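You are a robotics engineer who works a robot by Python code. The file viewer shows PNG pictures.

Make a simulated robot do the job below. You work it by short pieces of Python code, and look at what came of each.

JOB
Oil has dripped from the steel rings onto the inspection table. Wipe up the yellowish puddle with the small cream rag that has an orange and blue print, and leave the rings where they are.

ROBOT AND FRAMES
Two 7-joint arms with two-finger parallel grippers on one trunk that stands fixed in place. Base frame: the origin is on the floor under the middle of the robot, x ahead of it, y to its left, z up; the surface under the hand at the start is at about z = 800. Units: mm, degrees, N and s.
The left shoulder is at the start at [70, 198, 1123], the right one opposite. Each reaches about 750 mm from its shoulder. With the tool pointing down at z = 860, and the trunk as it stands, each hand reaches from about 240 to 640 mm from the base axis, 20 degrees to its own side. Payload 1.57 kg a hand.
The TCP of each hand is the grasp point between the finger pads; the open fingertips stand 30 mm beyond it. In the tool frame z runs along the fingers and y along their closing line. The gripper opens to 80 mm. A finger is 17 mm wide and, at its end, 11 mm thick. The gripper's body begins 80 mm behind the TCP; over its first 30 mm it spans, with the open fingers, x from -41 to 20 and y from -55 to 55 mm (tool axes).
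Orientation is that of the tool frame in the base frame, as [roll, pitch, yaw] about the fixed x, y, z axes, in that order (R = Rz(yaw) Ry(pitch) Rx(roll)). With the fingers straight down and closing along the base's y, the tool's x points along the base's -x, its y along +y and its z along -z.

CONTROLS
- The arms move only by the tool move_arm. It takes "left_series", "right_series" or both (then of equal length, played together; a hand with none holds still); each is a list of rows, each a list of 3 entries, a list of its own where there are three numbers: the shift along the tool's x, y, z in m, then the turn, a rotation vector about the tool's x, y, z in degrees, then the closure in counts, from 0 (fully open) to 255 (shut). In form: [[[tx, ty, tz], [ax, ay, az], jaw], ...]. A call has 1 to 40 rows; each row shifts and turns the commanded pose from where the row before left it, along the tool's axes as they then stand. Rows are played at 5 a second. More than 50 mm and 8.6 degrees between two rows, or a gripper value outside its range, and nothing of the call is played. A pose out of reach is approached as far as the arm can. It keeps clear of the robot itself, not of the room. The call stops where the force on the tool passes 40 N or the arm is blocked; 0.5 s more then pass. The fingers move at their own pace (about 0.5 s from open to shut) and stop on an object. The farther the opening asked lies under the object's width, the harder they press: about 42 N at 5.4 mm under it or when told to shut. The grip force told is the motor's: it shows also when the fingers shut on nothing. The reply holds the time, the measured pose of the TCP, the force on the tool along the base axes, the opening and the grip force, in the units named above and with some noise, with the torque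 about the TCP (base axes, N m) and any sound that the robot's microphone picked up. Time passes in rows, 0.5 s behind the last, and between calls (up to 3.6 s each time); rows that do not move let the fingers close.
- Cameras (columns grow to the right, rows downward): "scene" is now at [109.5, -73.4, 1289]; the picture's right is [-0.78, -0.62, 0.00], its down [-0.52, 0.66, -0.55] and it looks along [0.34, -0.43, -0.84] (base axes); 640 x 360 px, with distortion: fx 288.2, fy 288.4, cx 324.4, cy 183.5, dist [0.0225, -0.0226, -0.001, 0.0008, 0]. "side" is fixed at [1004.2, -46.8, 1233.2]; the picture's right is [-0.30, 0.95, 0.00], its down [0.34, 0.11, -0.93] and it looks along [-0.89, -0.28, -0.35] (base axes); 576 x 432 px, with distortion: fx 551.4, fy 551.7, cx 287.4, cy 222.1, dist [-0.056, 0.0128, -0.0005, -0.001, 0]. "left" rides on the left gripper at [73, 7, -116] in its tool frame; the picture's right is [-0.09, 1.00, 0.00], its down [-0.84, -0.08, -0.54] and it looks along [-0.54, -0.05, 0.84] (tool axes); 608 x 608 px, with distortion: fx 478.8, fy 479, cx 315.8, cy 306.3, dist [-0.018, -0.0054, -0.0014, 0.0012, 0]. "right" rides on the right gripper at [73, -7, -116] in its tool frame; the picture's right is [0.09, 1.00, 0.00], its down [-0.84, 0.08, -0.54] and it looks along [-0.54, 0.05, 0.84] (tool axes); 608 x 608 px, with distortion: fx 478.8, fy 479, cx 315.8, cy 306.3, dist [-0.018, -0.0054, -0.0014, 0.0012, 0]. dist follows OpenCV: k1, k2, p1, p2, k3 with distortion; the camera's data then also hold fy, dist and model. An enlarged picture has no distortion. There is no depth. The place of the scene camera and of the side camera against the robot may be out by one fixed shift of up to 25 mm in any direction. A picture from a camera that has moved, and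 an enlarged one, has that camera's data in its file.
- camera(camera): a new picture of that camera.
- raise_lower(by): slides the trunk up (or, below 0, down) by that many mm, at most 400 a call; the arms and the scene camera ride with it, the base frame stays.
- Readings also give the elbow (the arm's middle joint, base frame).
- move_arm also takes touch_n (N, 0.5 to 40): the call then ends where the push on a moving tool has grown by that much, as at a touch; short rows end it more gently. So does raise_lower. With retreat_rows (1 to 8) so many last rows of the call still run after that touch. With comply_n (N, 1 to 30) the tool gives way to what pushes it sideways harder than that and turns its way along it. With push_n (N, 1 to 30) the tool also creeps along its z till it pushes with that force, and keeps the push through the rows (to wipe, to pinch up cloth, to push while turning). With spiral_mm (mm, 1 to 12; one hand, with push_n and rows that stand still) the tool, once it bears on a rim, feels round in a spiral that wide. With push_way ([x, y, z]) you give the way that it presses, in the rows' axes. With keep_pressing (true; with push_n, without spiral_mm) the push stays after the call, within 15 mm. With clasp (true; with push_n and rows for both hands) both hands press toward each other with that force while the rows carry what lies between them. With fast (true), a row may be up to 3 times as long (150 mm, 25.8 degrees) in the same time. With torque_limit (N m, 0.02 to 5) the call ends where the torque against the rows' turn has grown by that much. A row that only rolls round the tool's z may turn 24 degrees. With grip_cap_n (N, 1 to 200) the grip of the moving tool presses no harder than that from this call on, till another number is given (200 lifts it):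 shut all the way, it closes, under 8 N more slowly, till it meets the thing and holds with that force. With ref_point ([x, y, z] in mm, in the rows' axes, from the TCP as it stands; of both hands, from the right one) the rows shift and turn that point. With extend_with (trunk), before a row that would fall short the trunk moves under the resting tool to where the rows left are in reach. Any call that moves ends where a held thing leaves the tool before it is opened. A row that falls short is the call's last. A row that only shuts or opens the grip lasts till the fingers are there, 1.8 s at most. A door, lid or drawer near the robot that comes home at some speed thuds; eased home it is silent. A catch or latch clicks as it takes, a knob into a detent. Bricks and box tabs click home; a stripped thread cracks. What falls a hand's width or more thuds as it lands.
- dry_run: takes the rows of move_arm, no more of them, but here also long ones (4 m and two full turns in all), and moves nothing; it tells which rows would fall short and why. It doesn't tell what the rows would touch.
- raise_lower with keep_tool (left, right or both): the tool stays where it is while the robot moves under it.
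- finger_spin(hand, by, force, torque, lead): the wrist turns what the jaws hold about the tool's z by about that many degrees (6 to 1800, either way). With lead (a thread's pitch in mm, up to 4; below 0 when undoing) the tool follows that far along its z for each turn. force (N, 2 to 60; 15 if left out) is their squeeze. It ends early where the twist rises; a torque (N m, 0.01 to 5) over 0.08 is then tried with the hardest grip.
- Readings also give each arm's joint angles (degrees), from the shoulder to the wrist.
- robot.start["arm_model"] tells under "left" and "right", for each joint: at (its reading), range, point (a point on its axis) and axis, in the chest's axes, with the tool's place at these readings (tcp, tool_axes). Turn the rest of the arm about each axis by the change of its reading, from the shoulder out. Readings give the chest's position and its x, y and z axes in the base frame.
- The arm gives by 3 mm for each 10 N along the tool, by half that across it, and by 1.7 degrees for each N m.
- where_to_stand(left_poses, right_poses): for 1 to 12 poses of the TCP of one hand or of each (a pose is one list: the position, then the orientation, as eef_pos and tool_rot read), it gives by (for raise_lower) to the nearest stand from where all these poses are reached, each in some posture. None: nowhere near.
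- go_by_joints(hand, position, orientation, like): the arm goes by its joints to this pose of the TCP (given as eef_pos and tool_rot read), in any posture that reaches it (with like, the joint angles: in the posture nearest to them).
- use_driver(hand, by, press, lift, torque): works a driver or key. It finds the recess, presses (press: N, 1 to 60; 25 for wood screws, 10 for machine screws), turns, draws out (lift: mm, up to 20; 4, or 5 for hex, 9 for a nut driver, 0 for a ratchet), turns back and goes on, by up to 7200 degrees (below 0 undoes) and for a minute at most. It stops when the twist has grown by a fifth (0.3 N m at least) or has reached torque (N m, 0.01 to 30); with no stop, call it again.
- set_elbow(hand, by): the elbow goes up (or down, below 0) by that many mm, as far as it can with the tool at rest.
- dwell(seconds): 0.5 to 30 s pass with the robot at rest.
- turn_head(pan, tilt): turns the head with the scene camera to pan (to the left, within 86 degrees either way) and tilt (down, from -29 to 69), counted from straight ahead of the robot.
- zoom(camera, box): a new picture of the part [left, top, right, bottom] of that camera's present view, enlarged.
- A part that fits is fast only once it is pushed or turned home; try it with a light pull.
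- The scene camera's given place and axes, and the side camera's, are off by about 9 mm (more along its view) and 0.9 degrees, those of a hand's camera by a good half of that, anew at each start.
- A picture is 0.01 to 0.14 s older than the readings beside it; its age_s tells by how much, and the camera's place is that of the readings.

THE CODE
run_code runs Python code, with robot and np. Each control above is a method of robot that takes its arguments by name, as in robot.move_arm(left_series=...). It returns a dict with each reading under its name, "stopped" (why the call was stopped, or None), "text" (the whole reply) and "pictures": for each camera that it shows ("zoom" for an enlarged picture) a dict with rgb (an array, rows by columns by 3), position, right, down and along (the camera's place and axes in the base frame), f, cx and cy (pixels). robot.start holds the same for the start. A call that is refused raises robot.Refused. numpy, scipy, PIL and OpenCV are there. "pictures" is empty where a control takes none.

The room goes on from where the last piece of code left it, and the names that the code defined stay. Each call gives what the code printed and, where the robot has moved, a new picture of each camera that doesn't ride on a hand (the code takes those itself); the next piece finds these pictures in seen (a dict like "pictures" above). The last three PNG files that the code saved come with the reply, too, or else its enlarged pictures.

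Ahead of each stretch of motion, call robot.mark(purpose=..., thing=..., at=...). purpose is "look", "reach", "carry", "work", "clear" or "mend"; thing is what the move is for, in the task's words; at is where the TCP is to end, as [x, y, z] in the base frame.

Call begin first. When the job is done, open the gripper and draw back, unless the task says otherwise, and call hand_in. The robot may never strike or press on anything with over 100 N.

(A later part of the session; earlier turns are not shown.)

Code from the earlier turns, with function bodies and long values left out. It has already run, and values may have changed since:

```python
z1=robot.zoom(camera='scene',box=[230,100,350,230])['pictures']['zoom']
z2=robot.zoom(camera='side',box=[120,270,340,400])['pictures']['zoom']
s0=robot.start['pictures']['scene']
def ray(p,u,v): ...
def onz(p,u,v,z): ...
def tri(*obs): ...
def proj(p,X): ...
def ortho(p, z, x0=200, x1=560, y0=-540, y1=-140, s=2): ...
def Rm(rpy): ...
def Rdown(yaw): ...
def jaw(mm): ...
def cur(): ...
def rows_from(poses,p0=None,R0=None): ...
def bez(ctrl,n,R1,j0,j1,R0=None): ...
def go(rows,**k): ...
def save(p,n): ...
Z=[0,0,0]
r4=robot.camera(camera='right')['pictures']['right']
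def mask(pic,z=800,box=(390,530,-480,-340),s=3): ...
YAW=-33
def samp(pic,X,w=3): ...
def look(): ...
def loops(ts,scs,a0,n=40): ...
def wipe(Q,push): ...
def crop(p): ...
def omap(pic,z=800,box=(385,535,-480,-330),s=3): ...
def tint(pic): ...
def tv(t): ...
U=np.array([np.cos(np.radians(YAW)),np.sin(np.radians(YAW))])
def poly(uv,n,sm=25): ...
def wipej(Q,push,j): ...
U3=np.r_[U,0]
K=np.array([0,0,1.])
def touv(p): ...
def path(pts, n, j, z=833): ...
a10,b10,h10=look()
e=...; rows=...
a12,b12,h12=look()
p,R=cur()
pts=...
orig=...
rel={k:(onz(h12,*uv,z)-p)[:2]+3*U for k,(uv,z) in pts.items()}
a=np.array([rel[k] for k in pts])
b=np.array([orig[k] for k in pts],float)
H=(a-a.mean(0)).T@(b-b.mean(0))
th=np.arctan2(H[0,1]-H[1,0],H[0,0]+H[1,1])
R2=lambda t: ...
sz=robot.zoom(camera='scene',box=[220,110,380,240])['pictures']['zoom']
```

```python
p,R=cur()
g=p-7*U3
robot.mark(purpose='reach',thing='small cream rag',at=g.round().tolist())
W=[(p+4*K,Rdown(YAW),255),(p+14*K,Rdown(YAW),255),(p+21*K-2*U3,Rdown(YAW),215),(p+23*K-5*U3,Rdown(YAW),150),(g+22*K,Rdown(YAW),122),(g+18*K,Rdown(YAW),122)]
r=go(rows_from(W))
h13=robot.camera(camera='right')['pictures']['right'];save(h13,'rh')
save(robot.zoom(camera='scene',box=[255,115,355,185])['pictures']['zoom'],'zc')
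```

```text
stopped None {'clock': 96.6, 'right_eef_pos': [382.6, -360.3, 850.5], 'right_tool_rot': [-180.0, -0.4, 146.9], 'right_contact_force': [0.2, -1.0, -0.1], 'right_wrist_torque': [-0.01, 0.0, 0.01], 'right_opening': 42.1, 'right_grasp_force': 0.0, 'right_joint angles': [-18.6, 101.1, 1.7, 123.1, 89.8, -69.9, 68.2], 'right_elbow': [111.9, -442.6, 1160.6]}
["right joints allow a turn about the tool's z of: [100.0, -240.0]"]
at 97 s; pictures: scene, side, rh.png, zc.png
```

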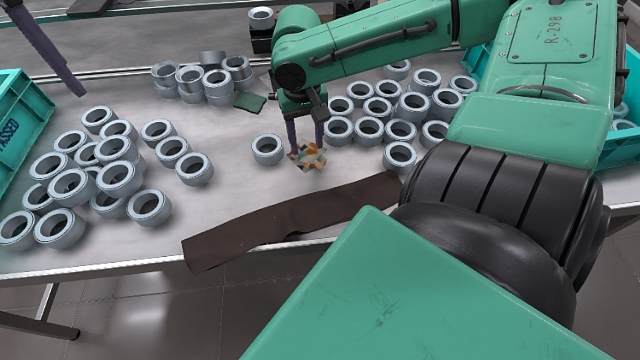

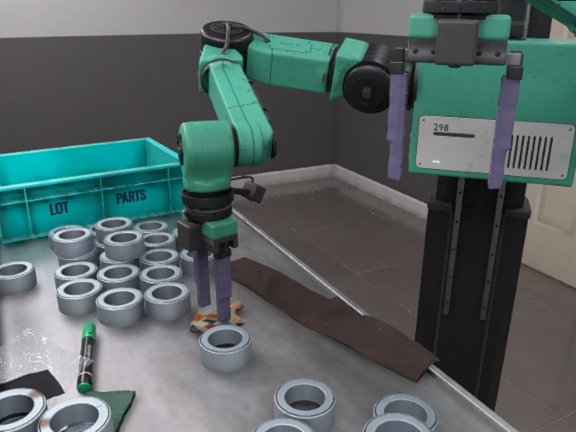

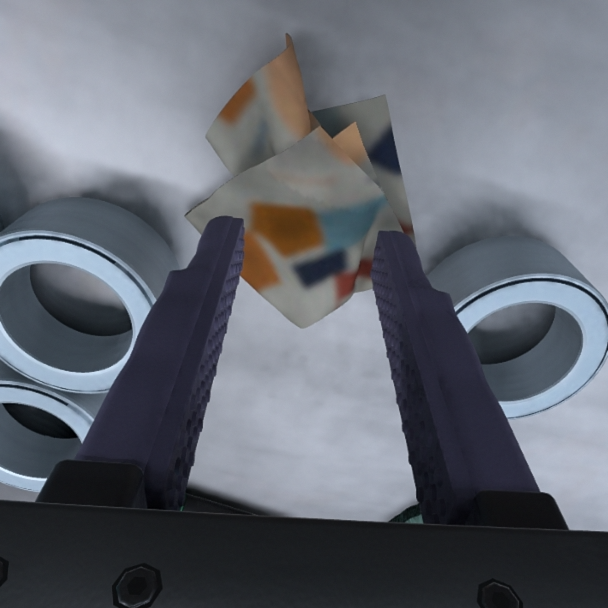

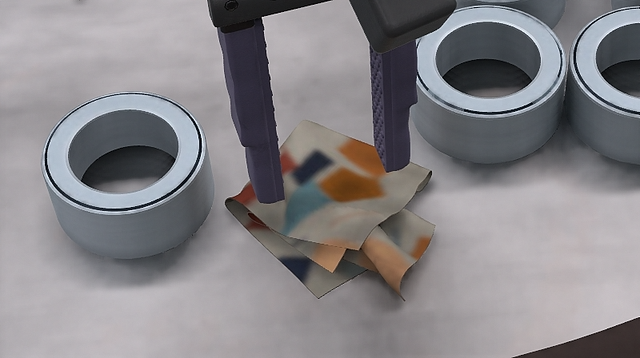

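```python
r=go([[[0,0,0.003],Z,122]]*8,touch_n=2.5)
if r['stopped'] and r['right_eef_pos'][2]<840:
    r=go([[Z,Z,j] for j in (160,200,235,255,255,255)],push_n=3,grip_cap_n=12)
h14=robot.camera(camera='right')['pictures']['right'];save(h14,'rh')
save(robot.zoom(camera='scene',box=[255,115,355,185])['pictures']['zoom'],'zc')
```

```text
stopped stopped in row 8 (right hand): the force on the tool changed by as much as was asked; the commanded pose now lies on the row's line, as far along as the tool got {'clock': 98.7, 'right_eef_pos': [381.0, -361.7, 834.7], 'right_tool_rot': [179.9, -0.4, 146.9], 'right_contact_force': [1.1, 0.1, 1.5], 'right_wrist_torque': [0.03, -0.02, -0.02], 'right_opening': 42.1, 'right_grasp_force': 0.0, 'right_joint angles': [-25.1, 102.0, 4.3, 122.1, 88.3, -66.2, 68.6], 'right_elbow': [116.0, -439.3, 1158.8]}
["right joints allow a turn about the tool's z of: [100.0, -240.0]", "stopped in row 8 (right hand): the force on the tool changed by as much as was asked; the commanded pose now lies on the row's line, as far along as the tool got"]
stopped None {'clock': 102.2, 'right_eef_pos': [380.9, -361.3, 834.5], 'right_tool_rot': [-179.9, -0.4, 146.9], 'right_contact_force': [-1.3, 0.9, 3.9], 'right_mean force': [0.07, 0.33, 2.9], 'right_wrist_torque': [0.02, -0.01, 0.0], 'right_opening': 5.7, 'right_grasp_force': 14.2, 'right_joint angles': [-26.1, 102.5, 5.0, 121.9, 88.5, -66.0, 68.8], 'right_elbow': [118.9, -444.0, 1161.0]}
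["right joints allow a turn about the tool's z of: [100.0, -240.0]"]
at 102 s; pictures: scene, side, rh.png, zc.png
```

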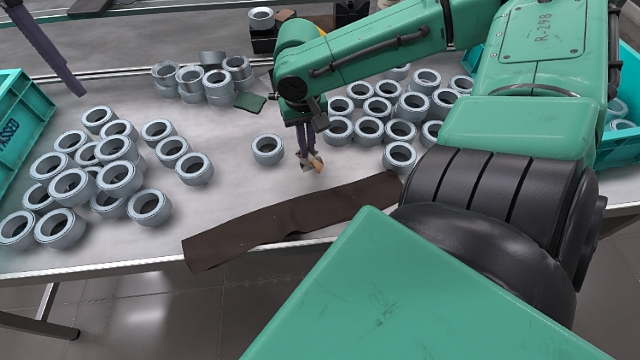

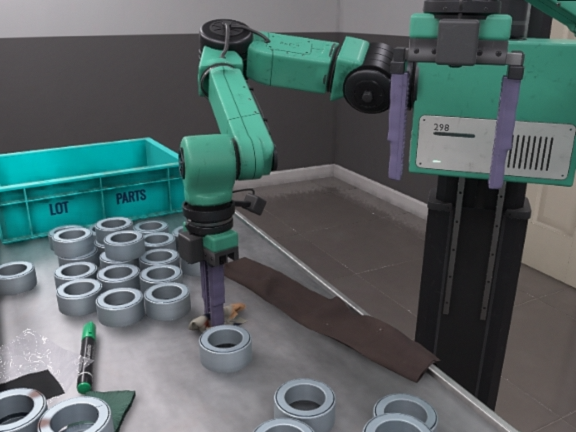

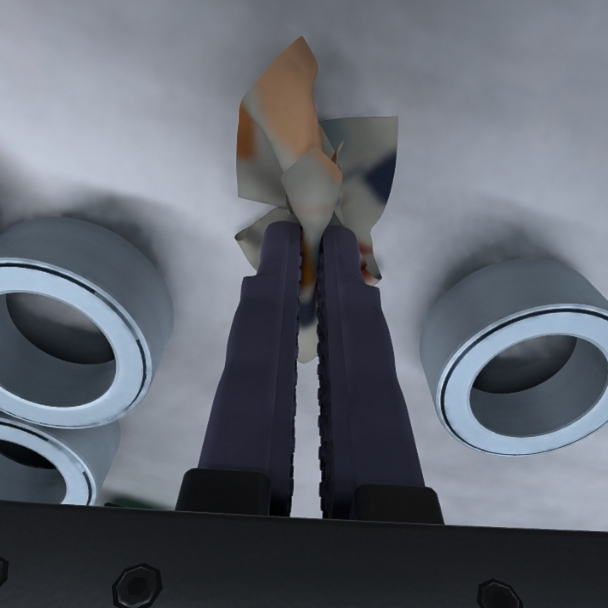

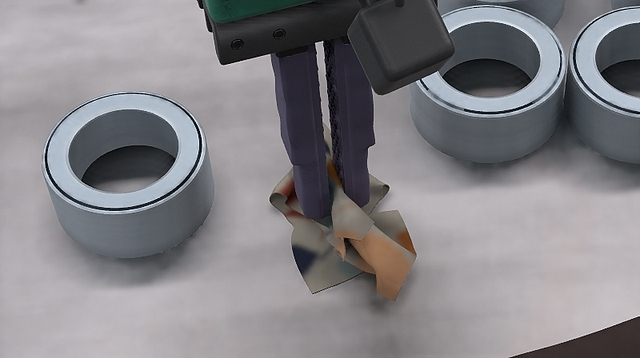

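```python
robot.mark(purpose='carry',thing='small cream rag',at=[362,-264,835])
rows=rows_from(bez([(375,-358,895),(362,-268,895),(362,-264,842)],11,Rdown(5),255,255))
print(robot.dry_run(right_series=rows)['text'])
r=go(rows)
if not r['stopped'] and r['right_opening']>3:
    r=go([[[0,0,0.003],Z,255]]*5,touch_n=2)
h15=robot.camera(camera='right')['pictures']['right'];save(h15,'rh')
save(robot.zoom(camera='side',box=[100,270,340,400])['pictures']['zoom'],'zs')
```

```text
every row is in reach
stopped None {'clock': 104.9, 'right_eef_pos': [362.0, -262.2, 840.5], 'right_tool_rot': [180.0, 0.1, -175.0], 'right_contact_force': [0.7, -0.5, 0.7], 'right_wrist_torque': [0.0, 0.04, -0.06], 'right_opening': 5.6, 'right_grasp_force': 14.5, 'right_joint angles': [-35.9, 113.2, 14.8, 136.4, 86.3, -60.4, 52.7], 'right_elbow': [155.0, -424.0, 1191.4]}
["right joints allow a turn about the tool's z of: [120.0, -220.0]"]
stopped stopped in row 4 (right hand): the force on the tool changed by as much as was asked; the commanded pose now lies on the row's line, as far along as the tool got {'clock': 106.3, 'right_eef_pos': [362.2, -261.9, 833.7], 'right_tool_rot': [180.0, 0.0, -175.1], 'right_contact_force': [0.0, -0.1, 1.2], 'right_wrist_torque': [0.04, 0.01, -0.02], 'right_opening': 5.6, 'right_grasp_force': 14.5, 'right_joint angles': [-37.7, 114.0, 15.2, 135.7, 85.6, -59.2, 53.1], 'right_elbow': [156.4, -424.5, 1191.5]}
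["right joints allow a turn about the tool's z of: [120.0, -220.0]", "stopped in row 4 (right hand): the force on the tool changed by as much as was asked; the commanded pose now lies on the row's line, as far along as the tool got"]
at 106 s; pictures: scene, side, rh.png, zs.png
```

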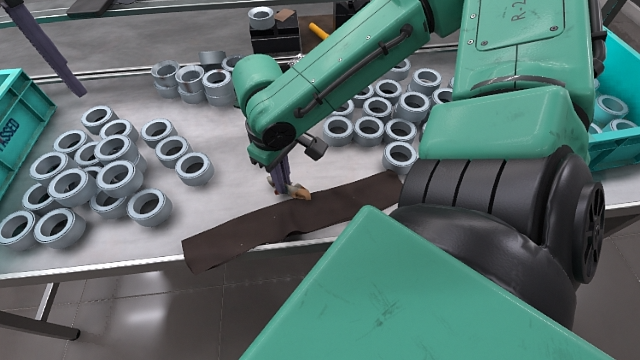

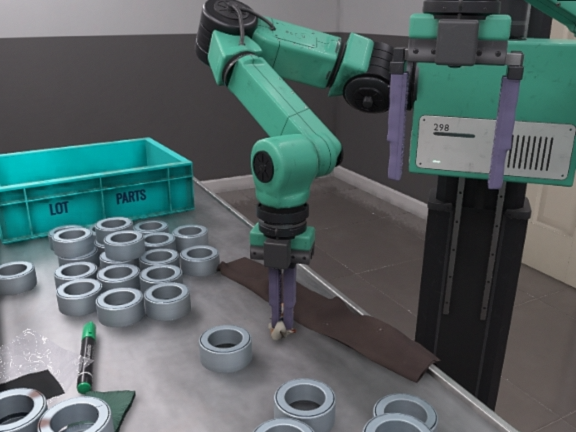

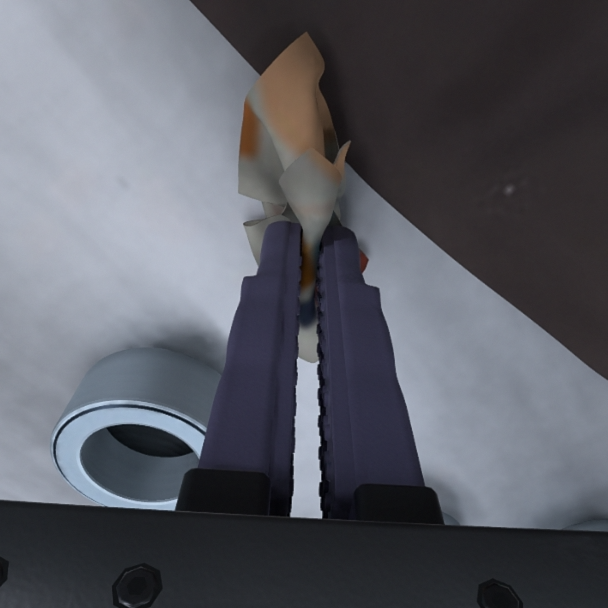

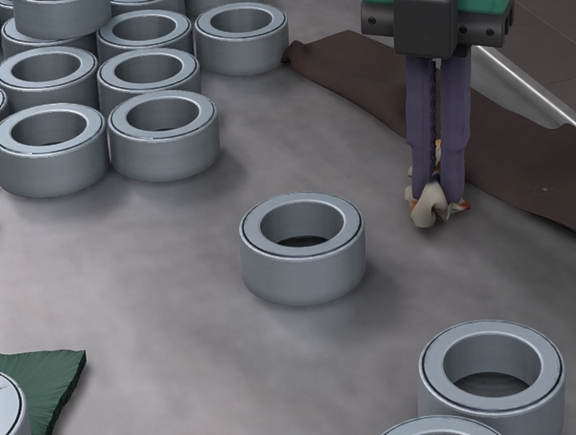

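```python
robot.mark(purpose='clear',thing='small cream rag',at=[360,-365,995])
rows=[[Z,Z,j] for j in (210,160,122)]+rows_from(bez([(364,-262,960),(360,-365,995)],11,Rdown(0),122,0))
print(robot.dry_run(right_series=rows)['text'])
r=go(rows,grip_cap_n=200)
hf=robot.camera(camera='right')['pictures']['right'];save(hf,'rh')
zf=robot.zoom(camera='scene',box=[230,100,350,230])['pictures']['zoom']
sf=robot.camera(camera='scene')['pictures']['scene']
save(np.vstack([np.hstack([z1['rgb'],zf['rgb']]),np.hstack([s0['rgb'],sf['rgb']])]),'cmp')
df=robot.zoom(camera='side',box=[120,270,340,400])['pictures']['zoom']
save(np.hstack([z2['rgb'],df['rgb']]),'zs')
```

```text
every row is in reach
stopped None {'clock': 114.6, 'right_eef_pos': [357.9, -367.1, 994.1], 'right_tool_rot': [179.6, 0.3, -179.9], 'right_contact_force': [0.5, 0.1, -0.6], 'right_wrist_torque': [0.0, -0.02, 0.02], 'right_opening': 79.2, 'right_grasp_force': 0.0, 'right_joint angles': [25.9, 106.3, -14.5, 126.4, 108.9, -90.5, 30.9], 'right_elbow': [65.6, -441.8, 1191.1]}
["right joints allow a turn about the tool's z of: [160.0, -200.0]"]
at 115 s; pictures: scene, side, rh.png, cmp.png, zs.png
```

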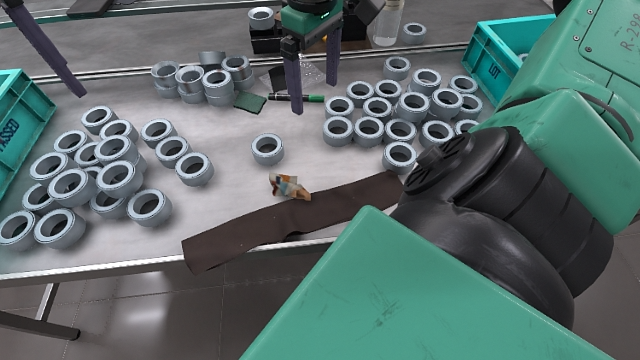

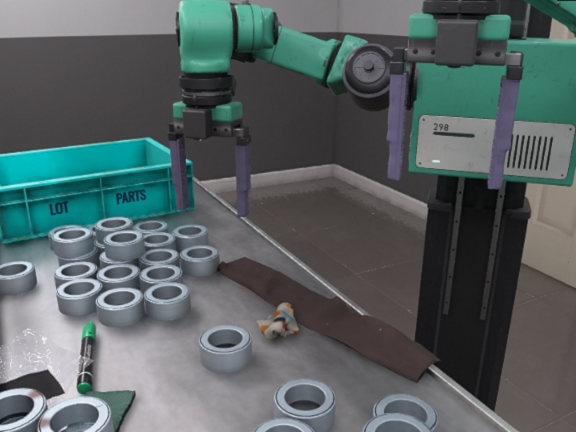

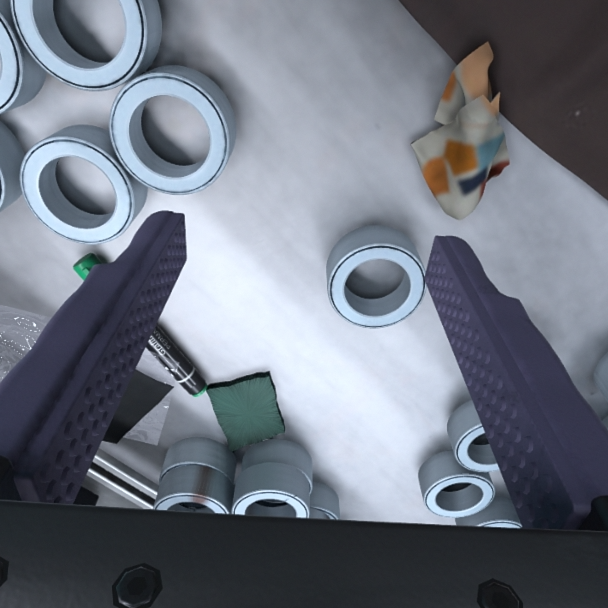

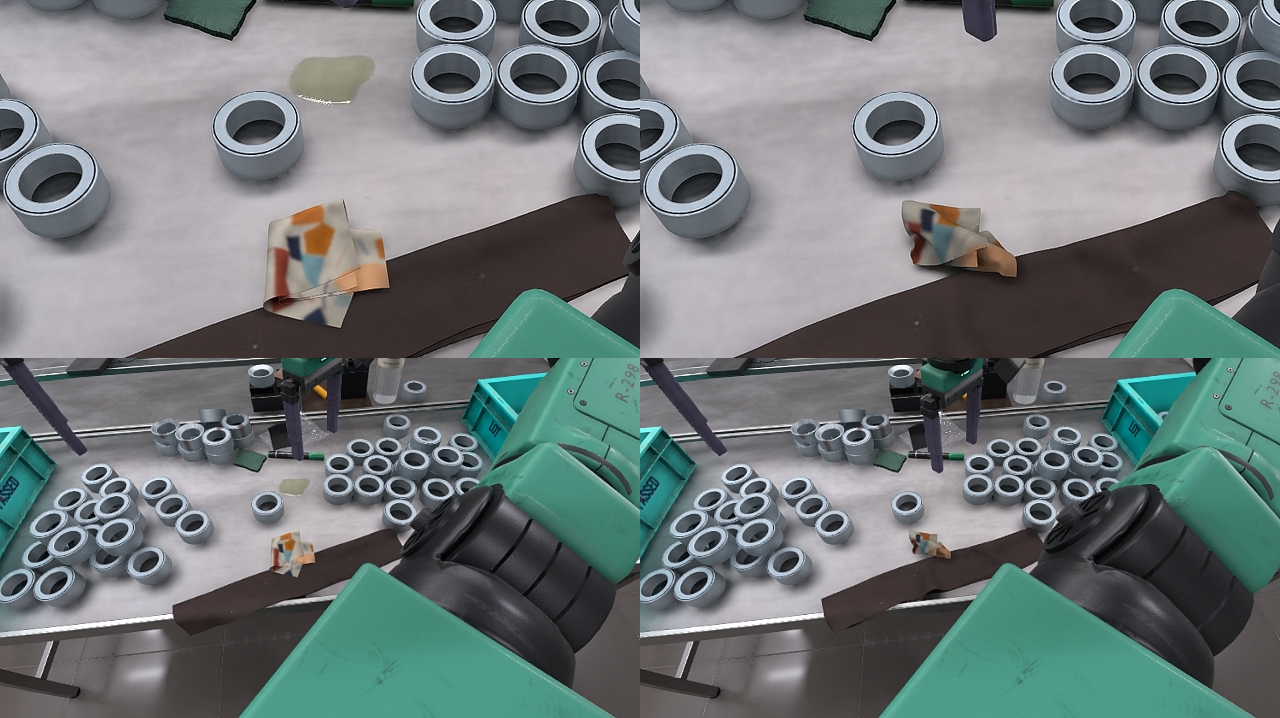

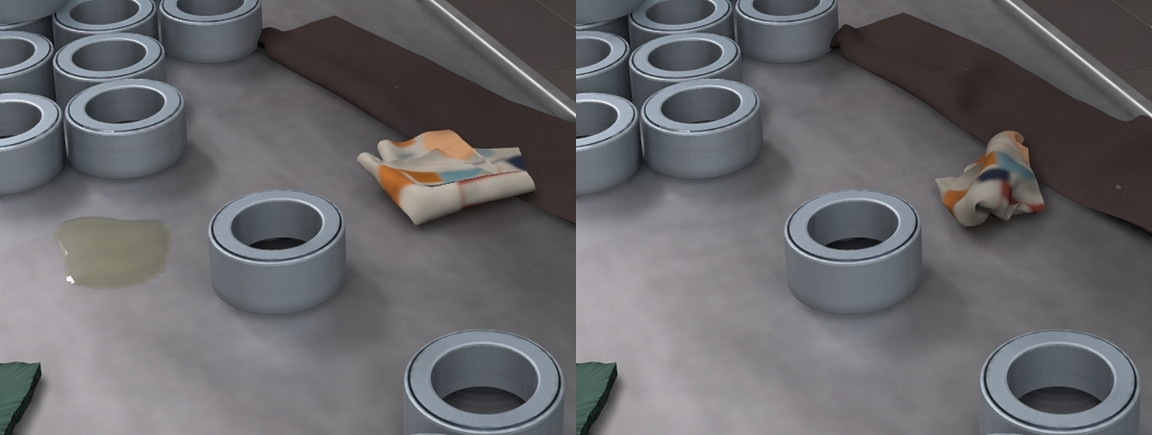

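```python
q=robot.zoom(camera='right',box=[150,140,400,390])['pictures']['zoom'];save(q,'q')
print('strip end shift',np.linalg.norm(onz(s0,173,248,801)-onz(sf,182,241,801)))
print('rag shift',np.linalg.norm(onz(z1,320,262,808)-onz(zf,311,240,810)))
```

```text
strip end shift 17.92233590392925
rag shift 18.929315069654905
at 115 s; pictures: q.png
```

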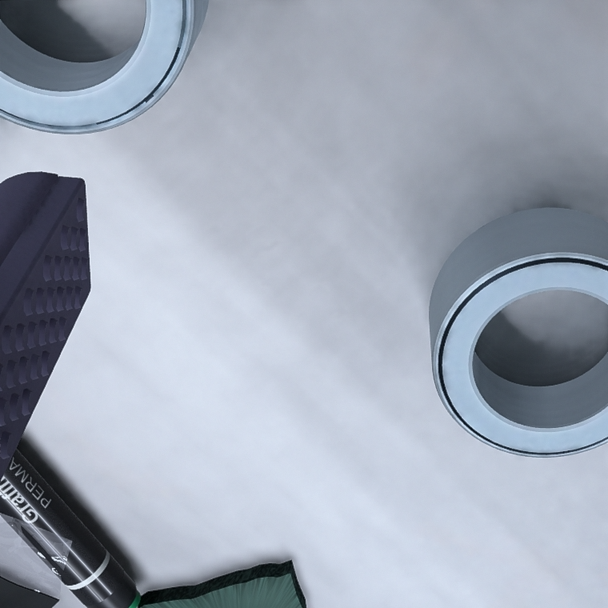

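Request:
hand_in()

```text
Handed in.
```

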